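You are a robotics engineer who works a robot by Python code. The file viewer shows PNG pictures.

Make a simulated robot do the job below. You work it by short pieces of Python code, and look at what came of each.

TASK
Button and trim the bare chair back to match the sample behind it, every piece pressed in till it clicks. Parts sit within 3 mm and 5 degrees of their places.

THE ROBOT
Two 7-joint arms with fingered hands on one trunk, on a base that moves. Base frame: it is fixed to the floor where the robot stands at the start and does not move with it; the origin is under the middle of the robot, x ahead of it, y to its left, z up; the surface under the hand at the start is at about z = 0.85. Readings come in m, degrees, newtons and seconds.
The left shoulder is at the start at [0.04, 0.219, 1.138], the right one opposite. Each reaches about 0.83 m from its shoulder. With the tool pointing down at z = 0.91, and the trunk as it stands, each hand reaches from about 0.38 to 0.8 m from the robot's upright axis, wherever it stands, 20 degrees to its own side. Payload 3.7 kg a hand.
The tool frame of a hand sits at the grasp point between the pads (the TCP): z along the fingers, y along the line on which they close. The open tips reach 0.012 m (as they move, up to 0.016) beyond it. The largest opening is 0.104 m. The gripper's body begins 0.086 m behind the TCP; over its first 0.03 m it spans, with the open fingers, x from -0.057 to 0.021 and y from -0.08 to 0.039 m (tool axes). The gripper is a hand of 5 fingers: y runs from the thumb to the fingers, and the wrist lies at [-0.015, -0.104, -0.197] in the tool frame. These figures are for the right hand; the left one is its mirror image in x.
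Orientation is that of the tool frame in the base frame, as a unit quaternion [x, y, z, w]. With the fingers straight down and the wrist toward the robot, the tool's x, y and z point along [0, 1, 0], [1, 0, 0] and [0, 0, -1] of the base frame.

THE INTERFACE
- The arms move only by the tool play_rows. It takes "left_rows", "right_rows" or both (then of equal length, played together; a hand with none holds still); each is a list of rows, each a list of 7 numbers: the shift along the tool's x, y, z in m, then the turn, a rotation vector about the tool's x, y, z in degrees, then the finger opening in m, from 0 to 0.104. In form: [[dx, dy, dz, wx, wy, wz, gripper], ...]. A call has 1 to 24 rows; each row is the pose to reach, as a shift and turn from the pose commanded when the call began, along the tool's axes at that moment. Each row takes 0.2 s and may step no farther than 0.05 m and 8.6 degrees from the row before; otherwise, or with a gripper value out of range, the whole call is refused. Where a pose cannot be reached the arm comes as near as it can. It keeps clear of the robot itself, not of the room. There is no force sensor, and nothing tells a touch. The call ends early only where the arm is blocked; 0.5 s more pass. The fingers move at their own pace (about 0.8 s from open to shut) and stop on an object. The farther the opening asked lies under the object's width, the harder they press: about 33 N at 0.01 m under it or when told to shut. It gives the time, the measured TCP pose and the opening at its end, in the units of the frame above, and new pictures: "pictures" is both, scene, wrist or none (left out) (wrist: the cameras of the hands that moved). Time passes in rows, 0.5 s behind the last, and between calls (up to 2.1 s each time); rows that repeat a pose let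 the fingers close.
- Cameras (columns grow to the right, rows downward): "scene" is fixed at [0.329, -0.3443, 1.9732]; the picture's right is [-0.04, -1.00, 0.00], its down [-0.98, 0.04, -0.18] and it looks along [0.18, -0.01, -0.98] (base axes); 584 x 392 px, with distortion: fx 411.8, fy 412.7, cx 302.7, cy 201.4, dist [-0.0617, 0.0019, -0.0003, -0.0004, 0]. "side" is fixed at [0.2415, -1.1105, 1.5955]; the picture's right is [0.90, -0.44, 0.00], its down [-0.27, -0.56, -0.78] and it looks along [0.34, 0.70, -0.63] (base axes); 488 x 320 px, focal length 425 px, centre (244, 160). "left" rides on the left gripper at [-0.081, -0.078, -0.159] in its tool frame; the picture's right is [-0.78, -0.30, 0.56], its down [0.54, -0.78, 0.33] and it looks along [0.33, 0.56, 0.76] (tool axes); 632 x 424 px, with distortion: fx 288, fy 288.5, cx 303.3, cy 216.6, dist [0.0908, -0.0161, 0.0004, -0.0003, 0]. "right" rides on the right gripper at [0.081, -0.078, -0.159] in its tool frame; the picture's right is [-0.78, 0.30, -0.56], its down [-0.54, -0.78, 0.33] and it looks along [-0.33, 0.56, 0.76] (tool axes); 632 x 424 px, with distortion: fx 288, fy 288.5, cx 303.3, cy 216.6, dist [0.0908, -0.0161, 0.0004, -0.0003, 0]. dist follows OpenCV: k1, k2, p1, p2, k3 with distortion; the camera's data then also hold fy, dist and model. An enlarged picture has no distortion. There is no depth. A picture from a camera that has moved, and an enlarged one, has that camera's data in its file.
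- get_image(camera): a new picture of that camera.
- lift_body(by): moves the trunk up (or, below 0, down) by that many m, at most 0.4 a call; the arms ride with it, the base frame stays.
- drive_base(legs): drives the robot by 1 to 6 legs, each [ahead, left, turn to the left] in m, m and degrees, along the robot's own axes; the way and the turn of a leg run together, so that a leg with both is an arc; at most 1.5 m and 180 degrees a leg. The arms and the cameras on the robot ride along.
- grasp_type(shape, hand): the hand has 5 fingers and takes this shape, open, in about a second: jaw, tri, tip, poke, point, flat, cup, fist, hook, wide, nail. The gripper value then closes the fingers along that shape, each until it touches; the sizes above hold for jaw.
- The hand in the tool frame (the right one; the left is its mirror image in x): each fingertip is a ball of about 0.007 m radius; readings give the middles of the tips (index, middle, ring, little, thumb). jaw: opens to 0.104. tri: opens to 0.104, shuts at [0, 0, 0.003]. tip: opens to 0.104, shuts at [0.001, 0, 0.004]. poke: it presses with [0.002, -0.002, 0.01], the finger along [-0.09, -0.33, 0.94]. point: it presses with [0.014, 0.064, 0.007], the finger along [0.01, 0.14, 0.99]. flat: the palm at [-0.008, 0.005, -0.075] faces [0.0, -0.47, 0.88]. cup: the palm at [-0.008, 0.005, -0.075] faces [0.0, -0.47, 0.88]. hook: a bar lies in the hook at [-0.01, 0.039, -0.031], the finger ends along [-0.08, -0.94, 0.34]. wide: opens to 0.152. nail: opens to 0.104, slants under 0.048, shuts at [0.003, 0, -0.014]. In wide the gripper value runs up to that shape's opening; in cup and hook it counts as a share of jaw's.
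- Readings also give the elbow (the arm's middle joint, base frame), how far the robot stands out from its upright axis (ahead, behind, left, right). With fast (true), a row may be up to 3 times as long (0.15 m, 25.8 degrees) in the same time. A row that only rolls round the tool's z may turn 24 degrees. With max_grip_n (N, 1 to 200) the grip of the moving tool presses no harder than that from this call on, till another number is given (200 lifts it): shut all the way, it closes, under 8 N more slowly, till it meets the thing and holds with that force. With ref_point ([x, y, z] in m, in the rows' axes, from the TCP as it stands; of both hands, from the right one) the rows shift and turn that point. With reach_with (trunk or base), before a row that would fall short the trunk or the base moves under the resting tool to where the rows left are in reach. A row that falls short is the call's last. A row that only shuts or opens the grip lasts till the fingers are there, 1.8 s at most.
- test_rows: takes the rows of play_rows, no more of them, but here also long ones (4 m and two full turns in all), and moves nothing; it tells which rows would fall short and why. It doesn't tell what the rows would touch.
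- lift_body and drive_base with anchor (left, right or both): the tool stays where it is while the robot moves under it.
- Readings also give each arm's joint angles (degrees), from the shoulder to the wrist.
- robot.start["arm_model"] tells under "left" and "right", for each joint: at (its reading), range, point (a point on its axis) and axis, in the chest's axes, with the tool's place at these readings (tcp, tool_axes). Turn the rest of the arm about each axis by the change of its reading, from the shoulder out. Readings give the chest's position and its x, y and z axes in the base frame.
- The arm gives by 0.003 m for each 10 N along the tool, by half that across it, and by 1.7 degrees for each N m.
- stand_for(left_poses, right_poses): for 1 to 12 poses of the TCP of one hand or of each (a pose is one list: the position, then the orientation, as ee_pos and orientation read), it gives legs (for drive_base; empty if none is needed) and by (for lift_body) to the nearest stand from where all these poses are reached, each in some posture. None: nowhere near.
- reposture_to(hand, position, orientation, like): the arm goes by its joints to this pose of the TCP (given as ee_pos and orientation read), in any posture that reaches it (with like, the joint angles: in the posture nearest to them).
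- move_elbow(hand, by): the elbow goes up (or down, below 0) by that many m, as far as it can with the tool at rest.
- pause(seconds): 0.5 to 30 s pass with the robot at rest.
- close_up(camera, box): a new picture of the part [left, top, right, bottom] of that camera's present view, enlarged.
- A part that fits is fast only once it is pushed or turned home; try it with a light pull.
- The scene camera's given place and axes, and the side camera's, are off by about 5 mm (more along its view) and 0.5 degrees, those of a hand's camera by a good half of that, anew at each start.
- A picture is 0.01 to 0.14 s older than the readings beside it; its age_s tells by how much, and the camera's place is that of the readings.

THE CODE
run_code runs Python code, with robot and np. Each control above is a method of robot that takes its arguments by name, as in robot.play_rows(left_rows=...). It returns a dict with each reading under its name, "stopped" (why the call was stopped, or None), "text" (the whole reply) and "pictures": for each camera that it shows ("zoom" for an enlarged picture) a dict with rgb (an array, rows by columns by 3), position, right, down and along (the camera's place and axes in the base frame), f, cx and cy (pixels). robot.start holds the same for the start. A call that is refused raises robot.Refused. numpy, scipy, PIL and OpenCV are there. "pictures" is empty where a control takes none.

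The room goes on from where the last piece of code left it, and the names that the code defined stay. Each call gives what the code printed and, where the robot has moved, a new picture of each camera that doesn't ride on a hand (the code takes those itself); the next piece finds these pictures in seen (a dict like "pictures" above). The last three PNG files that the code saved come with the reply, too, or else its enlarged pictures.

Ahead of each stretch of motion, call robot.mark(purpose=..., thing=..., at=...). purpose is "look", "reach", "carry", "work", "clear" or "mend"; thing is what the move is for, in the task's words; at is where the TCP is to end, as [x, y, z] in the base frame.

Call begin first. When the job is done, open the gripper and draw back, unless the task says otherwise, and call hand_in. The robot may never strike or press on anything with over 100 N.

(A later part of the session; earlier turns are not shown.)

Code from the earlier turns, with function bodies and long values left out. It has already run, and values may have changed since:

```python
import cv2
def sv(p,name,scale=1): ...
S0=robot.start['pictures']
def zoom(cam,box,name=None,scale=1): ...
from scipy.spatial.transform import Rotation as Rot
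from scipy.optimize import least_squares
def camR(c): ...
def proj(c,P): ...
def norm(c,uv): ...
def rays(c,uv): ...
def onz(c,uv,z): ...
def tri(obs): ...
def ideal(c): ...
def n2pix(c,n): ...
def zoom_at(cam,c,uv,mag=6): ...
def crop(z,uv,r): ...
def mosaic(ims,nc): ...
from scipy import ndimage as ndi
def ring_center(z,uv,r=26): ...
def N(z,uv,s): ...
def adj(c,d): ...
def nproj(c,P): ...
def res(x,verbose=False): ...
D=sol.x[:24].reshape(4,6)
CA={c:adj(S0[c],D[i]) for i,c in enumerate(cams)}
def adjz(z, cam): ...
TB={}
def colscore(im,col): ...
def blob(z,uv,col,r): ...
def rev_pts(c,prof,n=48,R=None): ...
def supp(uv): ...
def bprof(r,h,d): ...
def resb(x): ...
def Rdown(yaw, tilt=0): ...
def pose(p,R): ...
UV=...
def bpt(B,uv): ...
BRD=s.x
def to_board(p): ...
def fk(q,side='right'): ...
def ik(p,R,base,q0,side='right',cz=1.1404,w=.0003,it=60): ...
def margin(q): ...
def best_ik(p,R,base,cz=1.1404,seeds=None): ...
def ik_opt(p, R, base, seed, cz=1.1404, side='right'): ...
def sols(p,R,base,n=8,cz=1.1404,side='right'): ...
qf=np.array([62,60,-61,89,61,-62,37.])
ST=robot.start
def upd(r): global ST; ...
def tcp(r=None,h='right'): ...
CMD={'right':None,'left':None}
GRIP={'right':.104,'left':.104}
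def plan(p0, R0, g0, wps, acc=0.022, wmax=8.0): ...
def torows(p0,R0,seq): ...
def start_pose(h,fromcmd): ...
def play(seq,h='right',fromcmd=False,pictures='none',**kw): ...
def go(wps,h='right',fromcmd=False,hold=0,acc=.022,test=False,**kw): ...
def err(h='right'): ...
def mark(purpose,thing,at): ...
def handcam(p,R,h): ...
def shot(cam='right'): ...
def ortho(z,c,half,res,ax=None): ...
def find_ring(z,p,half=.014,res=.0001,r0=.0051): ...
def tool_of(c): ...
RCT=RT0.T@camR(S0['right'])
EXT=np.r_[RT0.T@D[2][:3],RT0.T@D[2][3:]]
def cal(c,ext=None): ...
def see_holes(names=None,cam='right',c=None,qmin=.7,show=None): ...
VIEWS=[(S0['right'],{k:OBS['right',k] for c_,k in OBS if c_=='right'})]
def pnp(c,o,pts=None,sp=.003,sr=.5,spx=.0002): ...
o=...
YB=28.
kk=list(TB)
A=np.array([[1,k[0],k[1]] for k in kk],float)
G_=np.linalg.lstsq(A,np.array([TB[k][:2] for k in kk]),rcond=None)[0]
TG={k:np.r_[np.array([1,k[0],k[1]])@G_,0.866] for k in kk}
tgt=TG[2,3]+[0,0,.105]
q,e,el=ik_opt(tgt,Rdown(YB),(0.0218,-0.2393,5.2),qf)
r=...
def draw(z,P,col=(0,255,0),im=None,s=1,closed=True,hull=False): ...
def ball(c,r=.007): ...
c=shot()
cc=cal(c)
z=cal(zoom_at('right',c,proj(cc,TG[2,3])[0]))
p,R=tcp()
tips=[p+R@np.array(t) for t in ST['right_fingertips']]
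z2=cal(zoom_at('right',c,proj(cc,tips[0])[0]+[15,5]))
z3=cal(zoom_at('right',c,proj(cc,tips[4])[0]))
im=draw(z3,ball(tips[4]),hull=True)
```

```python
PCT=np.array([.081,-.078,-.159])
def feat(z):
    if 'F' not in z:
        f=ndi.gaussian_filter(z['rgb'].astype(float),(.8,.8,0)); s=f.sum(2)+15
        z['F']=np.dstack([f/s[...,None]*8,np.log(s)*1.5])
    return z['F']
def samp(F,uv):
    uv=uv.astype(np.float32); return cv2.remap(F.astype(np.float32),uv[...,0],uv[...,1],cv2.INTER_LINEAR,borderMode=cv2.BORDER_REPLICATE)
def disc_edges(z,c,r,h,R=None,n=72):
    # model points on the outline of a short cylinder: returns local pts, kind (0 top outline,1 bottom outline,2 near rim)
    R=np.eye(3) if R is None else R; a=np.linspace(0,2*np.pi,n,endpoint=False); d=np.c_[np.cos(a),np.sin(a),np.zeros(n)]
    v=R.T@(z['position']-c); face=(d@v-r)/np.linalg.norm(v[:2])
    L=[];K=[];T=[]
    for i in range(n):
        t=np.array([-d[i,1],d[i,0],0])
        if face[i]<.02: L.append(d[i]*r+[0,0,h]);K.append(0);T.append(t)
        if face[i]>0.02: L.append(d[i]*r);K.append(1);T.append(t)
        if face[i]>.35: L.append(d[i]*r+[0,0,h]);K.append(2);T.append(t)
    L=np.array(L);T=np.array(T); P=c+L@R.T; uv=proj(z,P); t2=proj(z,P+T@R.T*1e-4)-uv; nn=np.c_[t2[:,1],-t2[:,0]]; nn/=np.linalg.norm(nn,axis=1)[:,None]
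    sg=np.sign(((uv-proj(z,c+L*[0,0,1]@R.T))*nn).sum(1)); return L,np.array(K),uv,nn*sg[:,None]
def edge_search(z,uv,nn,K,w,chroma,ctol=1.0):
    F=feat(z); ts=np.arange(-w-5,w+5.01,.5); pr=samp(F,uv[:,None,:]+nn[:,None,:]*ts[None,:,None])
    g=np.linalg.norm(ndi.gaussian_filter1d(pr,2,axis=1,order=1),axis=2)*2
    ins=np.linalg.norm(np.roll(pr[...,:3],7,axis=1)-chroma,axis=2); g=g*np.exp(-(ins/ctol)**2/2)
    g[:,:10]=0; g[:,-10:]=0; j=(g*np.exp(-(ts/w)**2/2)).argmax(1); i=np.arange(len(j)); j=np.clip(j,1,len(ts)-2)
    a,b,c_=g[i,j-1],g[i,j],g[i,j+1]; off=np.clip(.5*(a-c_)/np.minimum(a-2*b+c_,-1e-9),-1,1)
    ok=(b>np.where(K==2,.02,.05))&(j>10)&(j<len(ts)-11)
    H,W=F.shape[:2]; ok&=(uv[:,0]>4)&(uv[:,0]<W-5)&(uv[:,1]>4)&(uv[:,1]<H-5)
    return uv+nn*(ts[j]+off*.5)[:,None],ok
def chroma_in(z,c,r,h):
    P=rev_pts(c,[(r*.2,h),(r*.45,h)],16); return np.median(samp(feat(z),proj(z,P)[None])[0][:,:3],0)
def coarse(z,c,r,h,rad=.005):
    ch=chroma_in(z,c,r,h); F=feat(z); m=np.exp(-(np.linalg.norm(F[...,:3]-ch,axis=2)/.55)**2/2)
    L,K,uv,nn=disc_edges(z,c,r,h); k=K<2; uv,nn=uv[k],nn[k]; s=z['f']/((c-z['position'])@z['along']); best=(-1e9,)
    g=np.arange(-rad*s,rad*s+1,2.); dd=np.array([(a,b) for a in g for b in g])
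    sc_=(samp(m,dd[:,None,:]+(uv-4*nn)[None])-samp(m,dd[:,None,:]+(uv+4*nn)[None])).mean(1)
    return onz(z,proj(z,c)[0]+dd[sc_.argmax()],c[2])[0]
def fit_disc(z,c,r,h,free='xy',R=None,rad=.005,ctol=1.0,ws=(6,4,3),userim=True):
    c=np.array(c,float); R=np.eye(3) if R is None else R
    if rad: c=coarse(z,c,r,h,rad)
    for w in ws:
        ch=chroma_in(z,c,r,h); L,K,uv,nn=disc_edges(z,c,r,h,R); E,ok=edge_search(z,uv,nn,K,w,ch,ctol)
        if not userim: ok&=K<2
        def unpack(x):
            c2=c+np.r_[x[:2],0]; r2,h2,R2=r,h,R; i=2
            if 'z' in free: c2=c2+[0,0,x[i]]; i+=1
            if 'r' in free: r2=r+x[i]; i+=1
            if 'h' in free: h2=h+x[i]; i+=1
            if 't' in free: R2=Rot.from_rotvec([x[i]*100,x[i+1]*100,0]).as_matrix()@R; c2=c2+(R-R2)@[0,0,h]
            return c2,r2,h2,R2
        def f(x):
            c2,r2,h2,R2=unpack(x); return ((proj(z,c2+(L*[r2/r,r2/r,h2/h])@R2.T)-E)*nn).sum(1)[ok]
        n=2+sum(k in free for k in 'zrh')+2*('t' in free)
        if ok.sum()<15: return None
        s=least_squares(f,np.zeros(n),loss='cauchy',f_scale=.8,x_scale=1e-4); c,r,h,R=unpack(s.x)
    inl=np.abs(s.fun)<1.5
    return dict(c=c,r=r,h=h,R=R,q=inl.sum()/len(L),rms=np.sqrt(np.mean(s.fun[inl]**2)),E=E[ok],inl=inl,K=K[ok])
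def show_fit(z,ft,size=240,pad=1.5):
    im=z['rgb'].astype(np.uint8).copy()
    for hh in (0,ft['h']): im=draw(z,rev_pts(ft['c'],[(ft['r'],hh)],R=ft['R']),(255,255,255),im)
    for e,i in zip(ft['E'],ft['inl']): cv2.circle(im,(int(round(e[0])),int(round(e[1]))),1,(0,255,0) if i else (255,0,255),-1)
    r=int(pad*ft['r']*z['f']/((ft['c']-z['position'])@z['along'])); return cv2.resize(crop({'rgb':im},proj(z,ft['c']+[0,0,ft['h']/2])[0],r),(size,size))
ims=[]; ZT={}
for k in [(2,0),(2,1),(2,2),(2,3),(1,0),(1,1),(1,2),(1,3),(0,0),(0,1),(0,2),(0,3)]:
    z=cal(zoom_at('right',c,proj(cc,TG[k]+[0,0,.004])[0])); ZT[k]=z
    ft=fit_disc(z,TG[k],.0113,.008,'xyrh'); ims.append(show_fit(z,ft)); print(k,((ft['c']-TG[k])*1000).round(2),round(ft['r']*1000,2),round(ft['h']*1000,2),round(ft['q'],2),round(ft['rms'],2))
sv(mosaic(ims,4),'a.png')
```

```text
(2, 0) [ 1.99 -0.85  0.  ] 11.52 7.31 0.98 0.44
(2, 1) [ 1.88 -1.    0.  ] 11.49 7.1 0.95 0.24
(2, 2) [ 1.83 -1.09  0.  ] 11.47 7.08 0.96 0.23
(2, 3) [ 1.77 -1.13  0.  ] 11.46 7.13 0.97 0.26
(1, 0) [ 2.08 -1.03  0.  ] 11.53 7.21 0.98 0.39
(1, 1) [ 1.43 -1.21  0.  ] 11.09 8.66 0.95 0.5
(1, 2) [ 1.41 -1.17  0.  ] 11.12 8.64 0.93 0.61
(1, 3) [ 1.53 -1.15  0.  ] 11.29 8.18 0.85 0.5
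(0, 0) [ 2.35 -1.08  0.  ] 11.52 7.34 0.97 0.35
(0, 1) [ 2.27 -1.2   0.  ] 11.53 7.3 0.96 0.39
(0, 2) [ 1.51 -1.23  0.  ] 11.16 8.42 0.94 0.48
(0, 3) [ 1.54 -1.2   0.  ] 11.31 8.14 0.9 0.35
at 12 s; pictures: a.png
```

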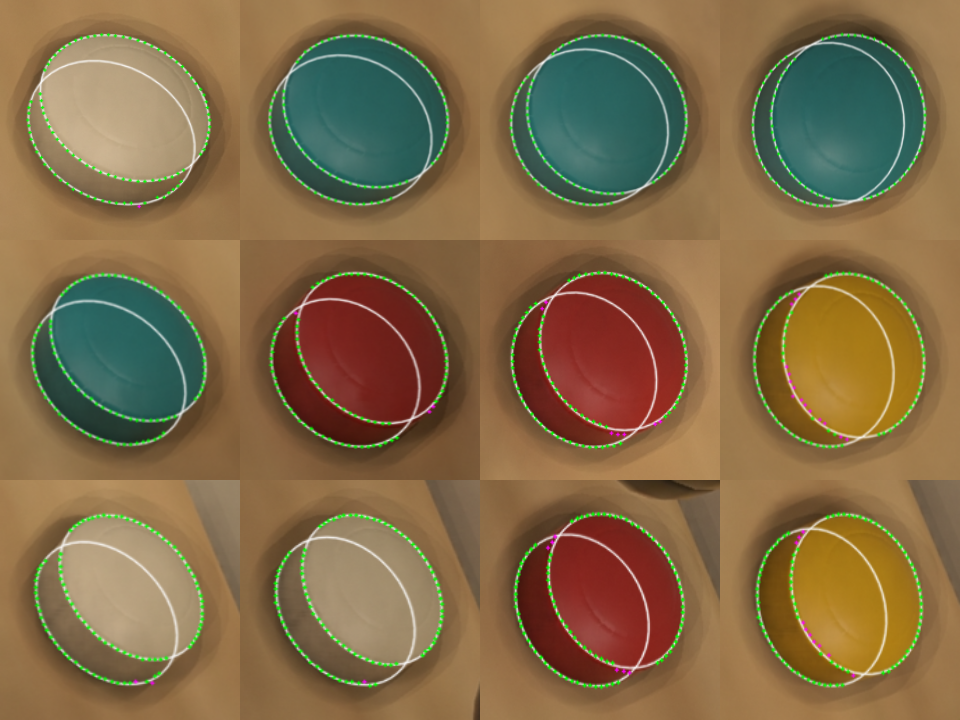

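```python
for k,z in ZT.items():
    ft=fit_disc(z,TG[k],.0115,.0073,'xyrh',userim=False); print(k,((ft['c']-TG[k])*1000).round(2),round(ft['r']*1000,2),round(ft['h']*1000,2),round(ft['q'],2),round(ft['rms'],2))
# left camera view of the right fingertips and the tray
cL=shot('left'); p,R=tcp(); tips=[p+R@np.array(t) for t in ST['right_fingertips']]
pl,Rl=tcp(robot.start,'left'); EXL=np.r_[Rl.T@D[3][:3],Rl.T@D[3][3:]]; RCL=Rl.T@camR(S0['left'])
def calL(c):
    R=camR(c)@RCL.T; return adj(c,np.r_[R@EXL[:3],R@EXL[3:]])
print(proj(calL(cL),tips))
zz=calL(zoom('left',[440,0,600,107])); im=zz['rgb'].astype(np.uint8).copy()
for t in (tips[0],tips[1],tips[4]): im=draw(zz,ball(t),hull=True,im=im)
for k in TG: im=draw(zz,rev_pts(TG[k],[(.0115,0),(.0115,.0073)]),hull=True,im=im)
sv(im,'a.png',1.7)
zz=adjz(zoom('scene',[180,170,280,237]),'scene'); im=zz['rgb'].astype(np.uint8).copy()
for t in (tips[0],tips[1],tips[4]): im=draw(zz,ball(t),hull=True,im=im)
sv(im,'b.png',1.7)
```

```text
(2, 0) [ 1.97 -0.86  0.  ] 11.51 7.35 0.71 0.49
(2, 1) [ 1.8  -1.03  0.  ] 11.42 7.44 0.68 0.21
(2, 2) [ 1.81 -1.09  0.  ] 11.46 7.16 0.7 0.25
(2, 3) [ 1.75 -1.12  0.  ] 11.44 7.23 0.71 0.28
(1, 0) [ 1.89 -1.11  0.  ] 11.36 7.78 0.71 0.24
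(1, 1) [ 1.72 -1.16  0.  ] 11.33 7.82 0.73 0.36
(1, 2) [ 1.71 -1.19  0.  ] 11.36 7.71 0.73 0.3
(1, 3) [ 1.64 -1.17  0.  ] 11.38 7.79 0.73 0.35
(0, 0) [ 2.33 -1.09  0.  ] 11.5 7.38 0.7 0.39
(0, 1) [ 2.26 -1.22  0.  ] 11.52 7.34 0.69 0.42
(0, 2) [ 1.69 -1.26  0.  ] 11.31 7.98 0.73 0.24
(0, 3) [ 1.53 -1.19  0.  ] 11.3 8.16 0.73 0.32
[[451.53416112  52.52073104]
 [449.98783743  44.42674165]
 [506.68366828 -35.99632969]
 [506.25245578 -47.74142715]
 [566.53117989  -3.17736371]]
at 12 s; pictures: a.png, b.png
```

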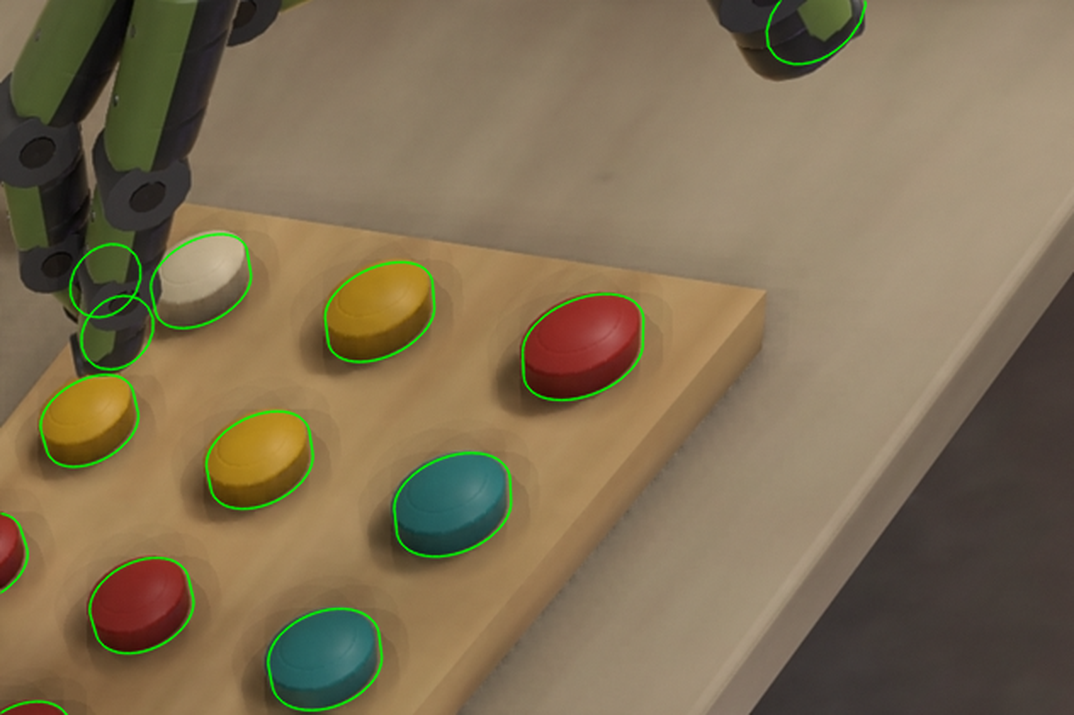

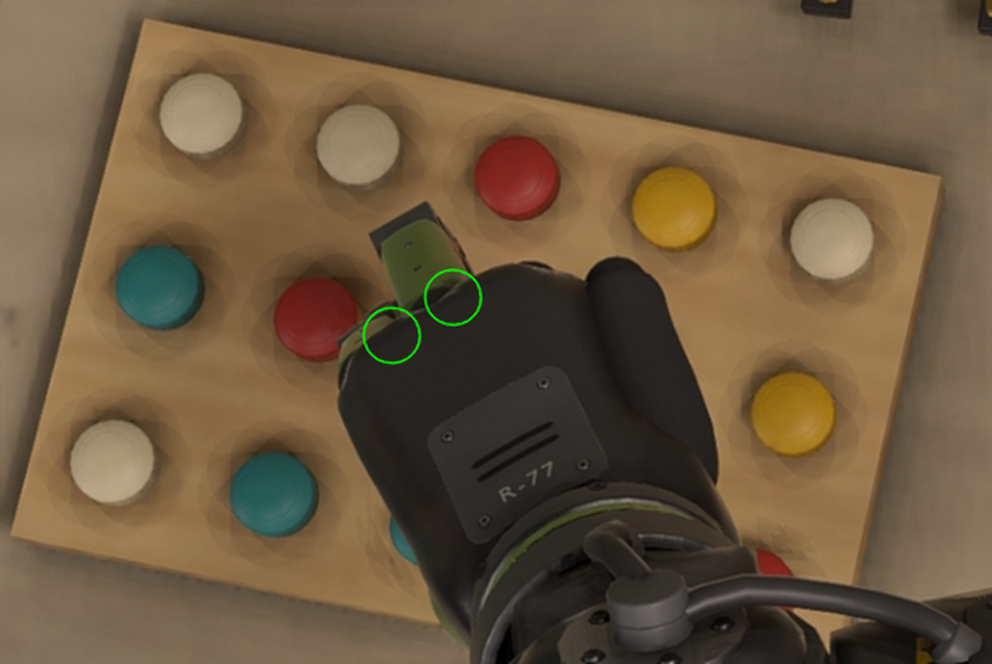

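```python
RB,HB=.0114,.0076
LEFT_IN=set(TG)
def see_tray(keys,cam='right',c=None,show=None,fcal=None,qmin=.45):
    fcal=fcal or cal; c=c or shot(cam); cc=fcal(c); o={}; pts={}; ims=[]; H,W=c['rgb'].shape[:2]
    for k in keys:
        uv=proj(cc,TG[k]+[0,0,.004])[0]
        if not(15<uv[0]<W-15 and 15<uv[1]<H-15): continue
        z=fcal(zoom_at(cam,c,uv)); ft=fit_disc(z,TG[k],RB,HB,userim=False)
        if ft is None: continue
        ims.append(show_fit(z,ft,160))
        if ft['q']>qmin: o[k]=nproj(z,ft['c']+[0,0,.004])[0]; pts[k]=TG[k]+[0,0,.004]
    if show: sv(mosaic(ims,6),show)
    return c,o,pts
def true_tool(ct):
    # tool pose from the true camera pose
    Rc=Rot.from_rotvec(EXT[3:]).as_matrix()@RCT; R=camR(ct)@Rc.T
    return ct['position']-R@(PCT+EXT[:3]),R
EXT[:3]+=[0.0002,-0.0015,0.001]
o={};pts={}
for k,z in ZT.items():
    ft=fit_disc(z,TG[k],RB,HB,userim=False); o[k]=nproj(z,ft['c']+[0,0,.004])[0]; pts[k]=TG[k]+[0,0,.004]
d,rms,cov=pnp(c,o,pts,spx=.0004); ct=adj(cal(c),d); print(d[:3]*1000,np.degrees(d[3:]),rms,np.sqrt(np.diag(cov))[:3]*1000)
pe,Re=true_tool(ct); print(pe,tcp()[0],Rot.from_matrix(Re@Rdown(YB).T).as_rotvec(degrees=True))
LOG=[dict(ct=ct,c=c,st=ST)]
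tips=[pe+Re@np.array(t) for t in ST['right_fingertips']]
for zz,t,uv in [(z2,tips[0],(386,297)),(z2,tips[1],(547,418))]:
    print(nproj(ct,t)[0]*1728,N(zz,uv,1.6)*1728)
CMD['right']=(pe,Re); GRIP['right']=.1
tgt=TG[2,3]+[0,0,.032]
mark('reach','teal button',TG[2,3]+[0,0,.012])
r=go([dict(p=tgt,R=Rdown(YB),g=.036,v=.03)],fromcmd=True); print(r['right_ee_pos'],r['right_fingertips'],r['right_gripper_width'],err())
c,o,pts=see_tray([(2,0),(2,1),(2,2),(1,0),(1,1),(1,2),(0,0),(0,1),(0,2),(2,3)],show='b.png'); sv(c,'a.png',1.6)
d,rms,cov=pnp(c,o,pts,spx=.0004); ct=adj(cal(c),d); print(d[:3]*1000,np.degrees(d[3:]),rms,np.sqrt(np.diag(cov))[:3]*1000)
pe,Re=true_tool(ct); print(pe-tgt,Rot.from_matrix(Re@Rdown(YB).T).as_rotvec(degrees=True)); LOG.append(dict(ct=ct,c=c,st=ST))
```

```text
[0.2656083  1.6255804  0.84048565] [-0.03817295  0.08436244  0.07819382] 0.37424960372788424 [0.43944392 0.5613804  0.45471103]
[ 0.47100972 -0.18067985  0.97152507] [ 0.4704 -0.1806  0.9703] [-0.15308761  0.16786582 -0.15070723]
[  56.30560999 -118.20917313] [  47.60965373 -109.35991605]
[155.66256181 -44.13084657] [148.97376705 -33.17943337]
[0.471, -0.1817, 0.8967] [[0.0088, 0.0267, 0.0042], [-0.0092, 0.0269, 0.0042], [-0.0248, -0.0074, -0.0552], [-0.0362, -0.008, -0.0605], [0.0003, -0.0278, 0.003]] 0.0395 (array([-0.59, -0.41, -1.3 ]), array([ 0.14, -0.22,  0.25]))
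[0.03786658 0.57735525 0.68874476] [0.00495495 0.05488639 0.19221179] 0.360304191814111 [0.24384406 0.46194209 0.36230349]
[ 0.00018094  0.00134369 -0.00097129] [ 0.32293134 -0.28258554  0.41820281]
at 13 s; pictures: scene, side, b.png, a.png
```

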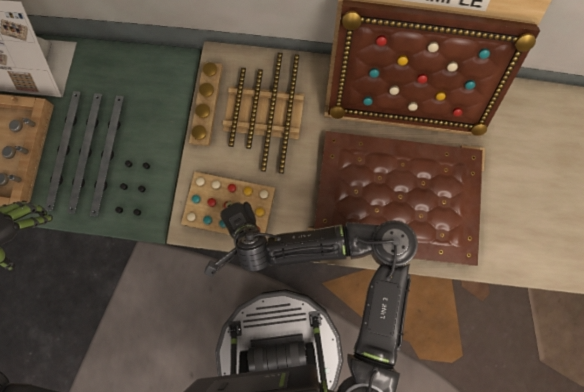

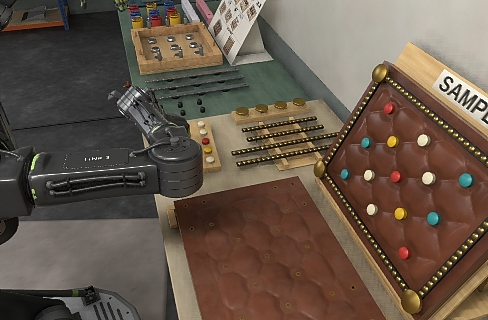

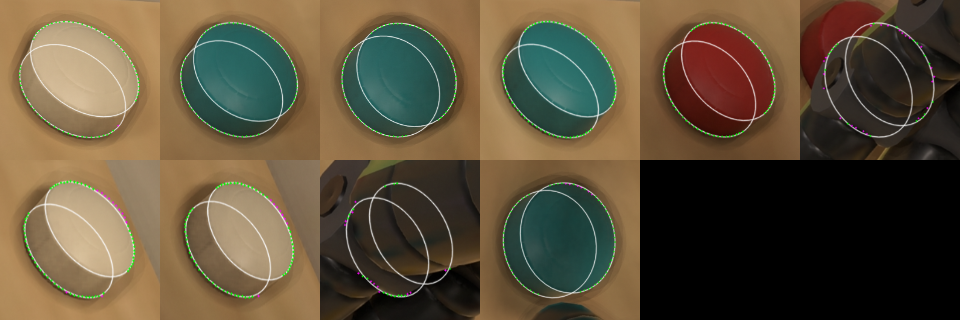

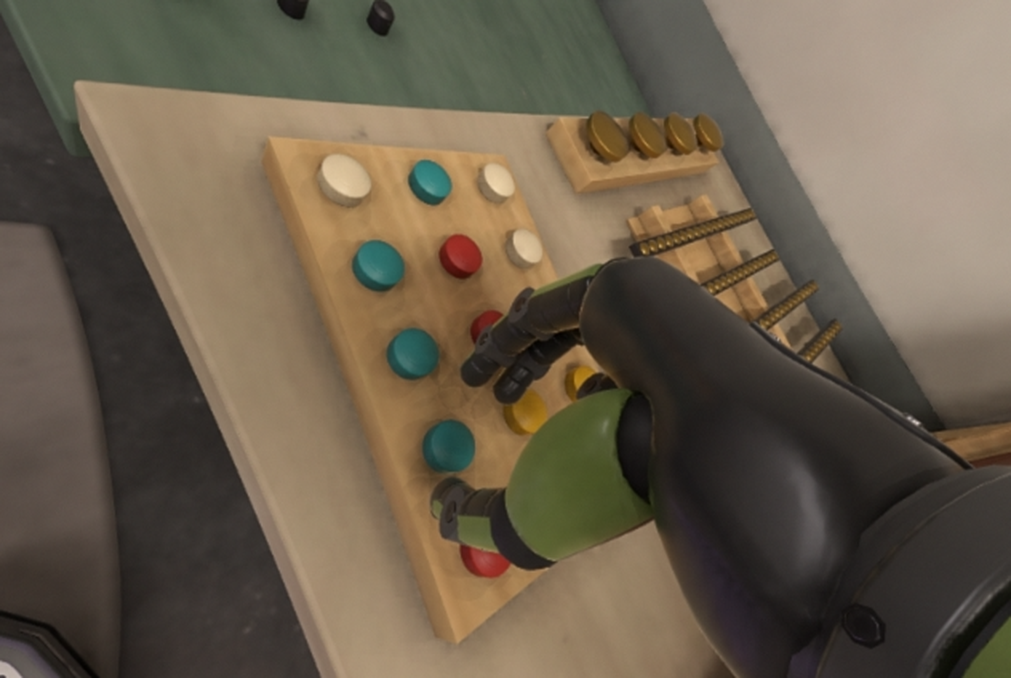

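```python
def recam(z,c,ct): # give a zoom the true pose of its camera
    o=dict(z); 
    for k in ('position','right','down','along'): o[k]=ct[k]
    return o
tips=[pe+Re@np.array(t) for t in ST['right_fingertips']]
zz=recam(zoom_at('right',c,proj(ct,pe)[0]+[5,-5],3.5),c,ct); im=cv2.resize(zz['rgb'].astype(np.uint8),None,fx=1.6,fy=1.6,interpolation=cv2.INTER_CUBIC)
for t in (tips[0],tips[1],tips[4]): im=draw(zz,ball(t),hull=True,im=im,s=1.6)
sv(im,'a.png')
cl,o,pts=see_tray([(2,0),(2,1),(2,2),(1,0),(1,1),(0,0),(0,1),(0,2),(0,3)],cam='left',fcal=calL,show='c.png')
d,rms,cov=pnp(cl,o,pts,spx=.0004) if False else (None,None,None)
def pnp2(c0,o,pts,sp=.0015,sr=.2,spx=.0004):
    ks=list(o); P=np.array([pts[k] for k in ks]); n=np.array([o[k] for k in ks])
    s=least_squares(lambda d:np.r_[((nproj(adj(c0,d),P)-n)/spx).ravel(),d[:3]/sp,d[3:]/np.radians(sr)],np.zeros(6),x_scale=.001,loss='soft_l1')
    return adj(c0,s.x),s.x,np.sqrt(np.mean(s.fun[:-6]**2))
clt,d,rms=pnp2(calL(cl),o,pts); print(d[:3]*1000,np.degrees(d[3:]),rms)
zz2=recam(zoom_at('left',cl,proj(clt,pe)[0]),cl,clt); im=cv2.resize(zz2['rgb'].astype(np.uint8),None,fx=1.6,fy=1.6,interpolation=cv2.INTER_CUBIC)
for t in (tips[0],tips[1],tips[4]): im=draw(zz2,ball(t),hull=True,im=im,s=1.6)
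sv(im,'b.png')
```

```text
[ 0.04629096 -1.34890628  0.46307671] [0.06199299 0.16637005 0.12949033] 0.3548842972624765
at 13 s; pictures: a.png, c.png, b.png
```

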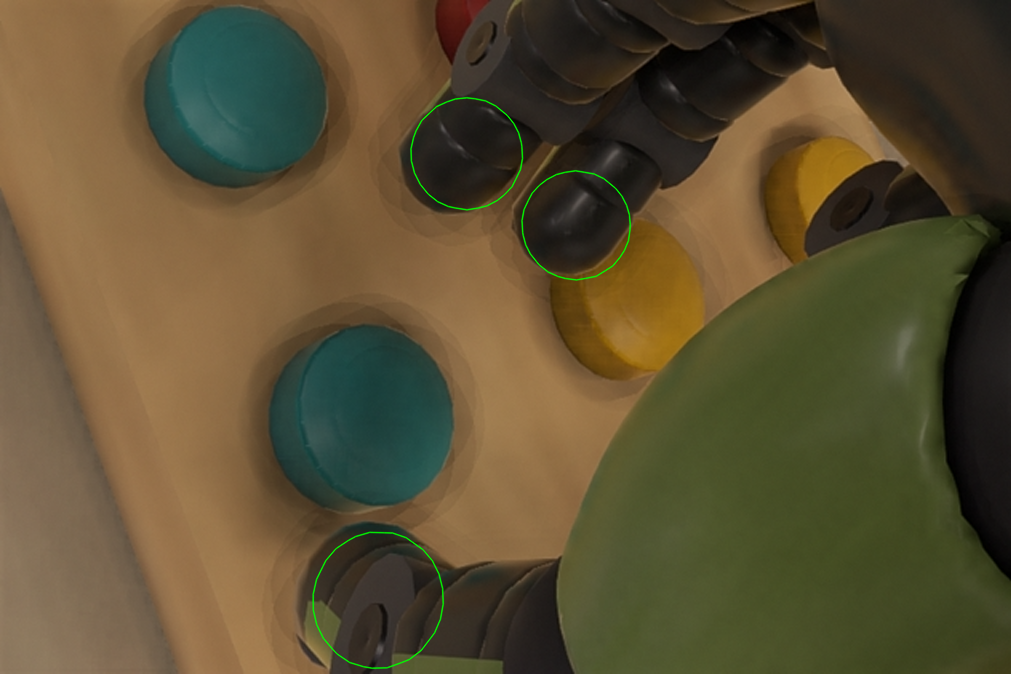

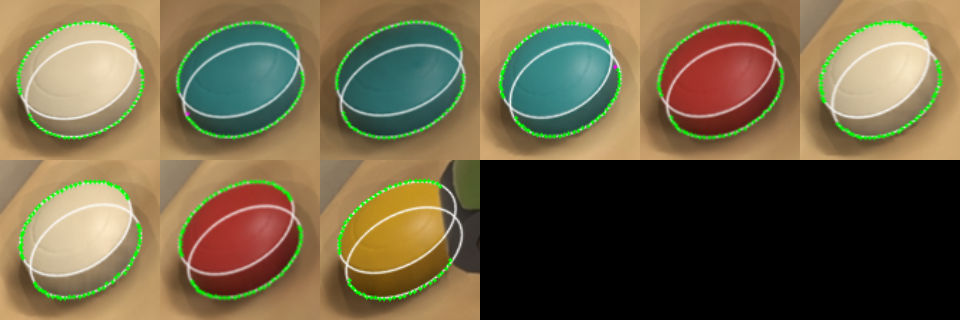

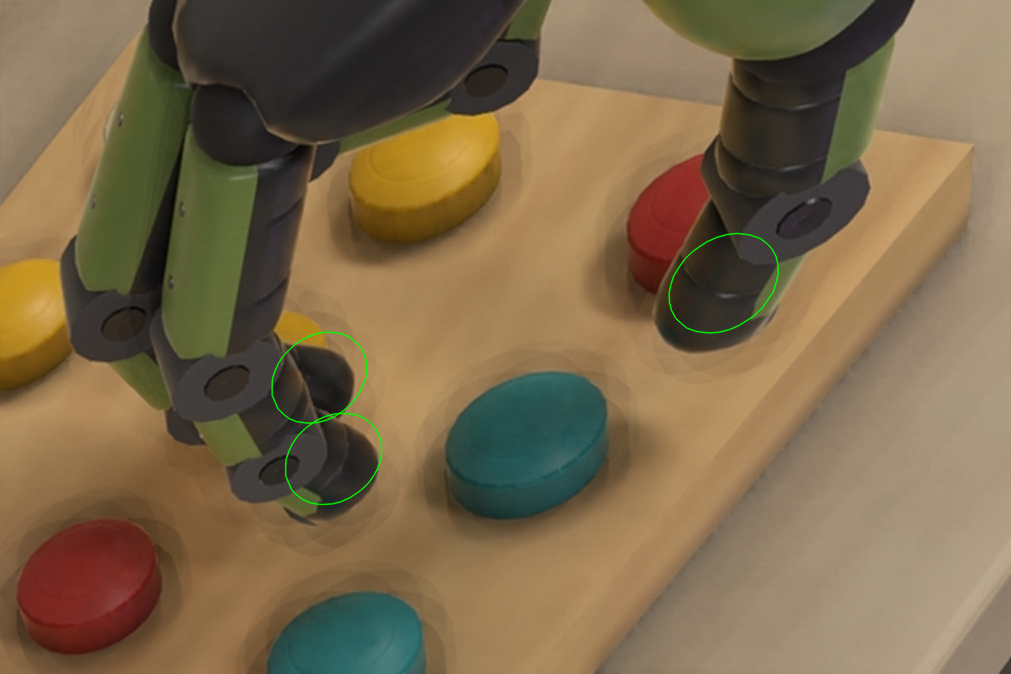

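```python
U=lambda uv,s=1.6:(np.array(uv,float)+.5)/s-.5
for i,a,b in [(0,(459,156),(326,471)),(1,(570,222),(306,388)),(4,(369,597),(711,300))]:
    p,e=tri([(zz,U(a)),(zz2,U(b))]); print(i,((Re.T@(p-pe))*1000).round(1),np.array(ST['right_fingertips'][i])*1000,np.round(e,4))
for L in LOG:
    p,R=tcp(L['st']); pe_,Re_=true_tool(L['ct']); print((Re_.T@(p-pe_)*1000).round(1),(Re_.T@(tool_of(L['c'])[0]-pe_)*1000).round(1))
print(EXT)
```

```text
0 [ 8.1 27.8  7.4] [ 8.8 26.7  4.2] [0.0001 0.0001]
1 [-10.1  28.8   7. ] [-9.2 26.9  4.2] [0.0003 0.0003]
4 [ -1.  -26.6   7.4] [  0.3 -27.8   3. ] [0.0002 0.0002]
[ 0.4 -0.5  1.2] [-1.4 -0.9  0.7]
[-1.2 -1.5  0.3] [-0.8 -0.5  0.6]
[-0.00156842  0.00163107  0.00458583  0.00137475 -0.00121885 -0.00209836]
at 13 s; pictures: none, as the robot has not moved
```

```python
HOLD=np.array([-.0005,.0016,0])
CMD['right']=(pe,Re)
tgt=TG[2,3]+[0,0,.0135]-Rdown(YB)@HOLD
mark('reach','teal button',tgt)
r=go([dict(p=tgt,R=Rdown(YB),g=.034,v=.012)],fromcmd=True); print(r['right_ee_pos'],r['right_fingertips'],r['right_gripper_width'],err())
def loc_tray(keys,show=None):
    c,o,pts=see_tray(keys,show=show); ct,d,rms=pnp2(cal(c),o,pts); pe,Re=true_tool(ct); LOG.append(dict(ct=ct,c=c,st=ST,cmd=CMD['right']))
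    if CMD['right'] is not None: print('loc n=%d rms %.2f'%(len(o),rms),'err mm',((pe-CMD['right'][0])*1000).round(2),'deg',Rot.from_matrix(Re@CMD['right'][1].T).as_rotvec(degrees=True).round(2))
    return c,ct,pe,Re
c,ct,pe,Re=loc_tray([(2,0),(2,1),(2,2),(1,0),(1,1),(0,0),(0,1)])
def look_tips(c,ct,pe,Re,name='a.png',mag=4,extra=()):
    tips=[pe+Re@np.array(t) for t in ST['right_fingertips']]
    zz=recam(zoom_at('right',c,proj(ct,pe+[0,0,-.006])[0],mag),c,ct); im=cv2.resize(zz['rgb'].astype(np.uint8),None,fx=1.6,fy=1.6,interpolation=cv2.INTER_CUBIC)
    for t in (tips[0],tips[1],tips[4]): im=draw(zz,ball(t),hull=True,im=im,s=1.6)
    for P in extra: im=draw(zz,P,(255,255,255),im=im,s=1.6)
    sv(im,name); return zz
zz=look_tips(c,ct,pe,Re)
zz2=recam(zoom_at('left',cl,proj(clt,pe)[0]),cl,clt); sv(zz2,'b.png',1.6)
```

```text
[0.4694, -0.1825, 0.8806] [[0.0081, 0.0214, 0.0043], [-0.0094, 0.0232, 0.0034], [-0.0248, -0.0074, -0.0552], [-0.0361, -0.008, -0.0612], [0.0001, -0.0229, 0.0038]] 0.0321 (array([-0.54, -0.9 ,  1.1 ]), array([ 0.12,  0.2 , -0.1 ]))
loc n=4 rms 0.25 err mm [ 0.35 -0.81  0.19] deg [ 0.19  0.28 -0.14]
at 14 s; pictures: scene, side, a.png, b.png
```

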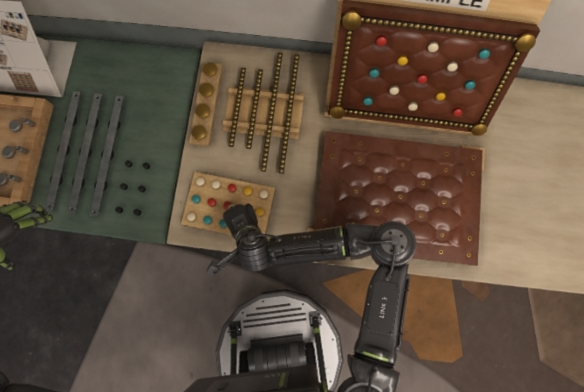

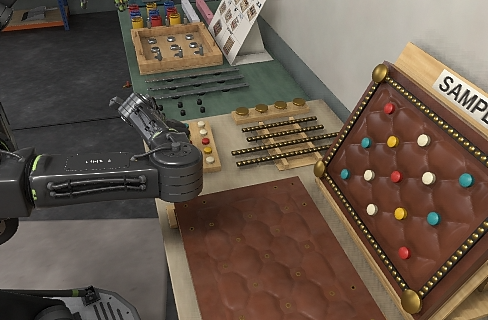

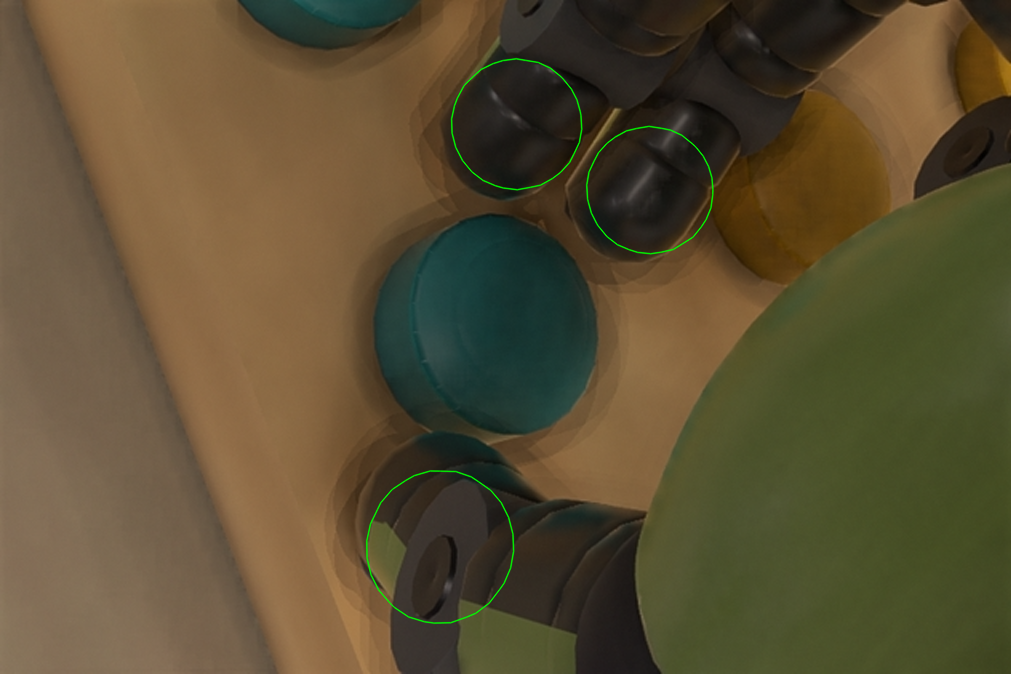

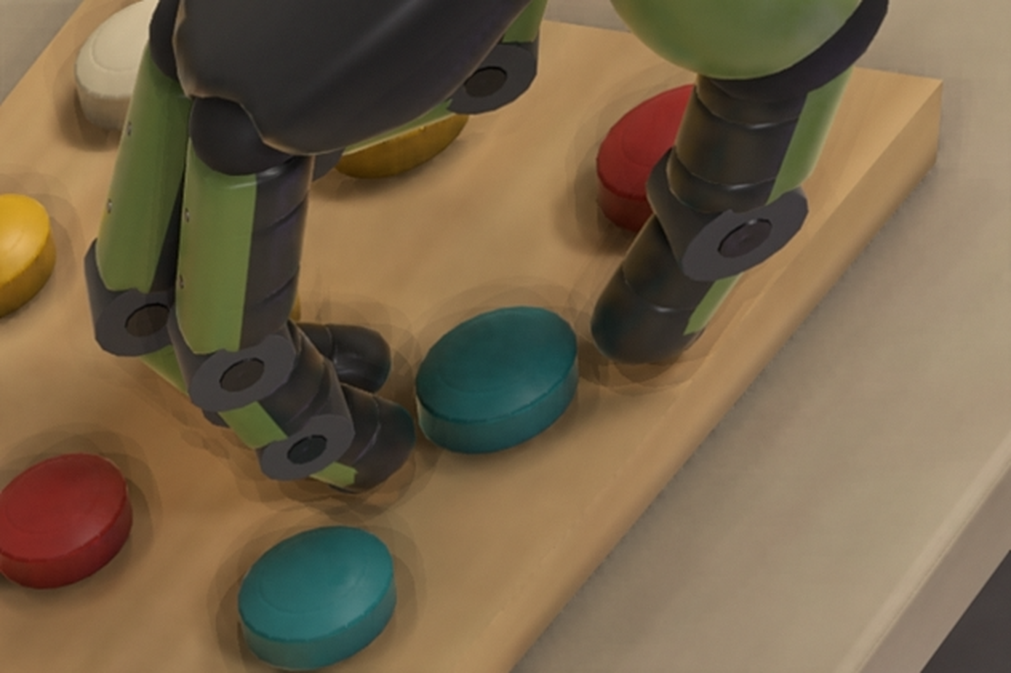

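```python
def grip(g,n=1,**kw):
    p,R=CMD['right']; return play([(p,R,g)]*n,fromcmd=True,**kw)
r=grip(0.0,max_grip_n=12); print(r['time_s'],r['right_ee_pos'],r['right_fingertips'],r['right_gripper_width'],err())
c,ct,pe,Re=loc_tray([(2,0),(2,1),(2,2),(1,0),(1,1),(0,0),(0,1)],show='c.png')
zz=look_tips(c,ct,pe,Re,extra=[rev_pts(TG[2,3],[(RB,HB)]),rev_pts(TG[2,3],[(RB,0)])])
zz2=recam(zoom_at('left',cl,proj(clt,pe)[0]),cl,clt); sv(zz2,'b.png',1.6)
ft=fit_disc(zz,TG[2,3],RB,HB,userim=False); print(ft['c']-TG[2,3],ft['q'],Re.T@(ft['c']-pe))
```

```text
15.4 [0.4721, -0.1829, 0.8796] [[0.0088, 0.0142, 0.004], [-0.0094, 0.0127, 0.0041], [-0.025, -0.0071, -0.056], [-0.0361, -0.008, -0.0612], [0.0002, -0.0188, 0.0025]] 0.0161 (array([ 2.16, -1.3 ,  0.1 ]), array([-0.33,  0.33, -0.1 ]))
loc n=7 rms 0.33 err mm [ 1.43 -0.62  1.07] deg [-0.3   0.12 -0.16]
[-0.00080543 -0.00049791  0.        ] 0.5979381443298969 [ 0.00071058 -0.00026055  0.01457167]
at 15 s; pictures: scene, side, c.png, a.png, b.png
```

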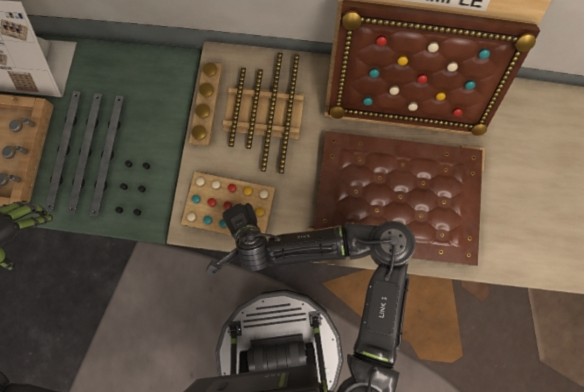

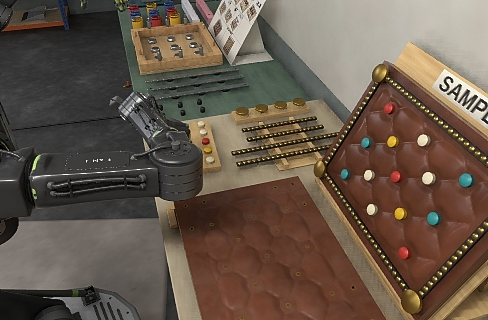

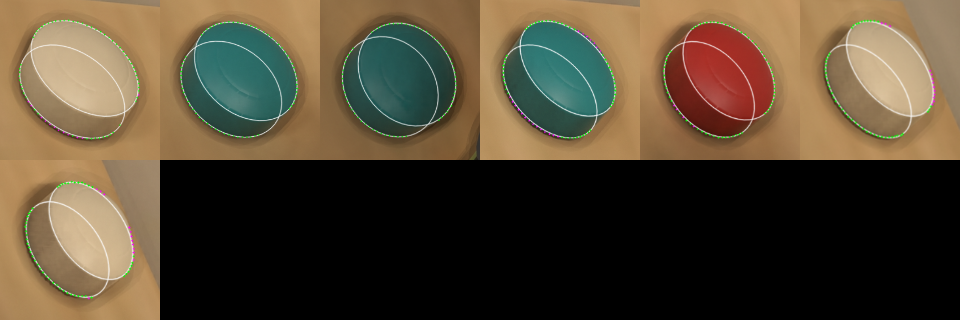

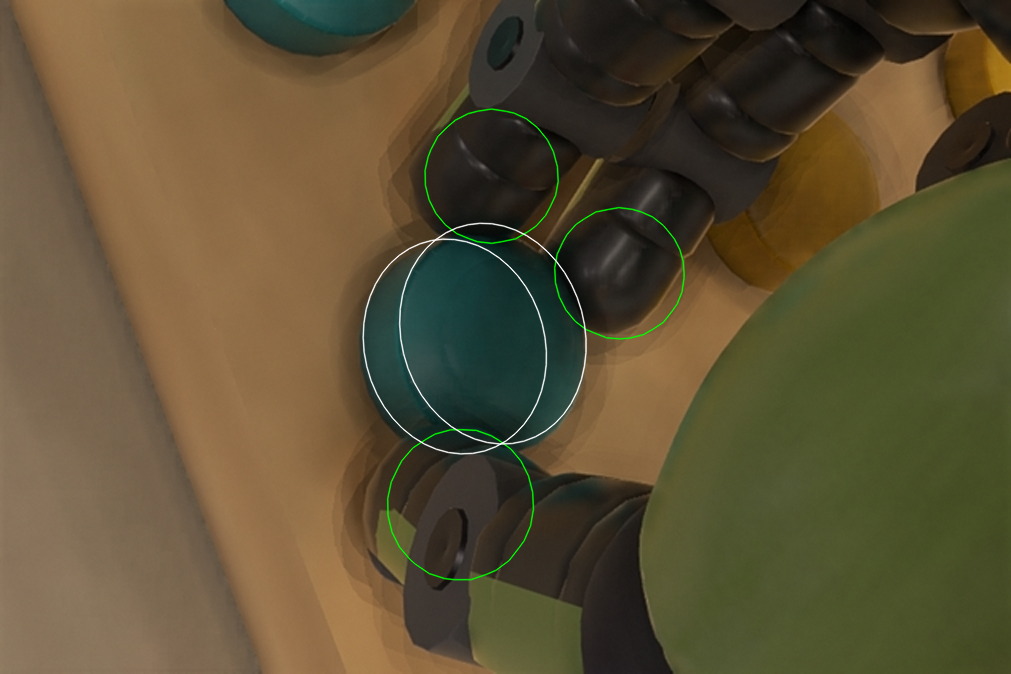

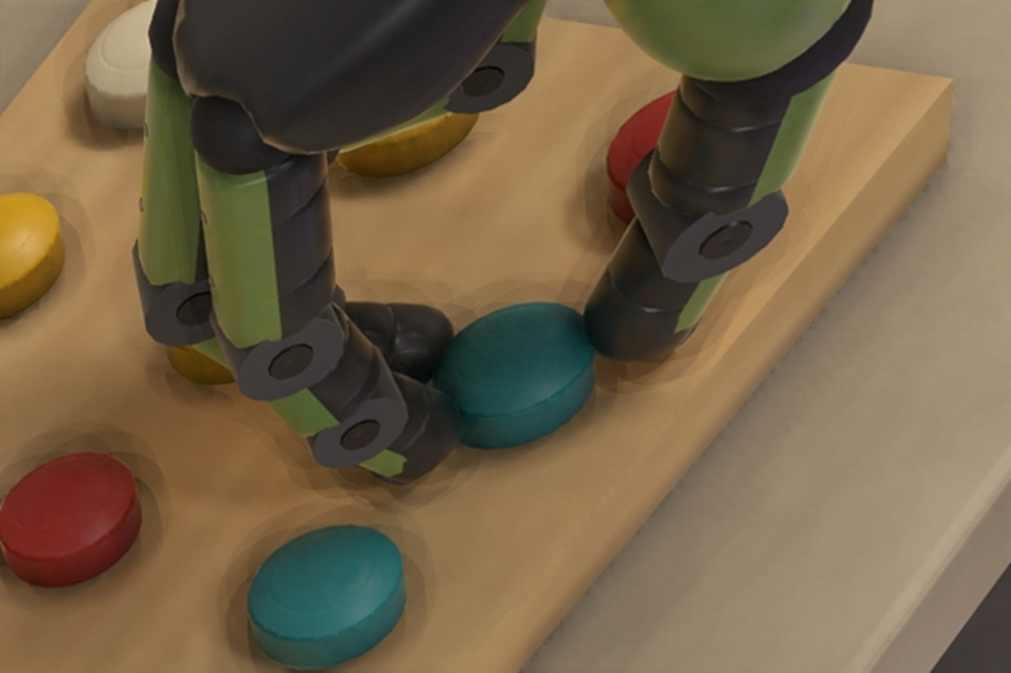

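```python
hold_at_pick=Re.T@(ft['c']-pe)
p,R=CMD['right']; hov=bpt(BRD,UV['B13'])+[0,0,.036]
mark('carry','teal button',hov)
r=go([dict(p=p+[0,0,.035],v=.009)],fromcmd=True); print(r['time_s'],r['right_ee_pos'],r['right_fingertips'],r['right_gripper_width'],err())
c,ct,pe,Re=loc_tray([(2,0),(2,1),(2,2),(1,0),(1,1),(0,0),(0,1)])
hb=pe+Re@hold_at_pick
zz=look_tips(c,ct,pe,Re,extra=[rev_pts(hb,[(RB,HB)]),rev_pts(hb,[(RB,0)])])
zz2=recam(zoom_at('left',cl,proj(clt,pe)[0]+[0,8]),cl,clt); sv(zz2,'b.png',1.6)
z=adjz(zoom_at('side',S0['side'],proj(CA['side'],hb)[0]),'side'); sv(z,'c.png',2)
```

```text
16.7 [0.4696, -0.1826, 0.9152] [[0.009, 0.013, 0.0035], [-0.0091, 0.0138, 0.0035], [-0.0252, -0.0055, -0.0647], [-0.0372, -0.0054, -0.0702], [0.0001, -0.0162, 0.0027]] 0.0139 (array([-0.34, -1.  ,  0.7 ]), array([-0.43,  0.39, -0.26]))
loc n=7 rms 0.30 err mm [-0.55  0.29  0.42] deg [-0.25  0.29 -0.15]
at 17 s; pictures: scene, side, a.png, b.png, c.png
```

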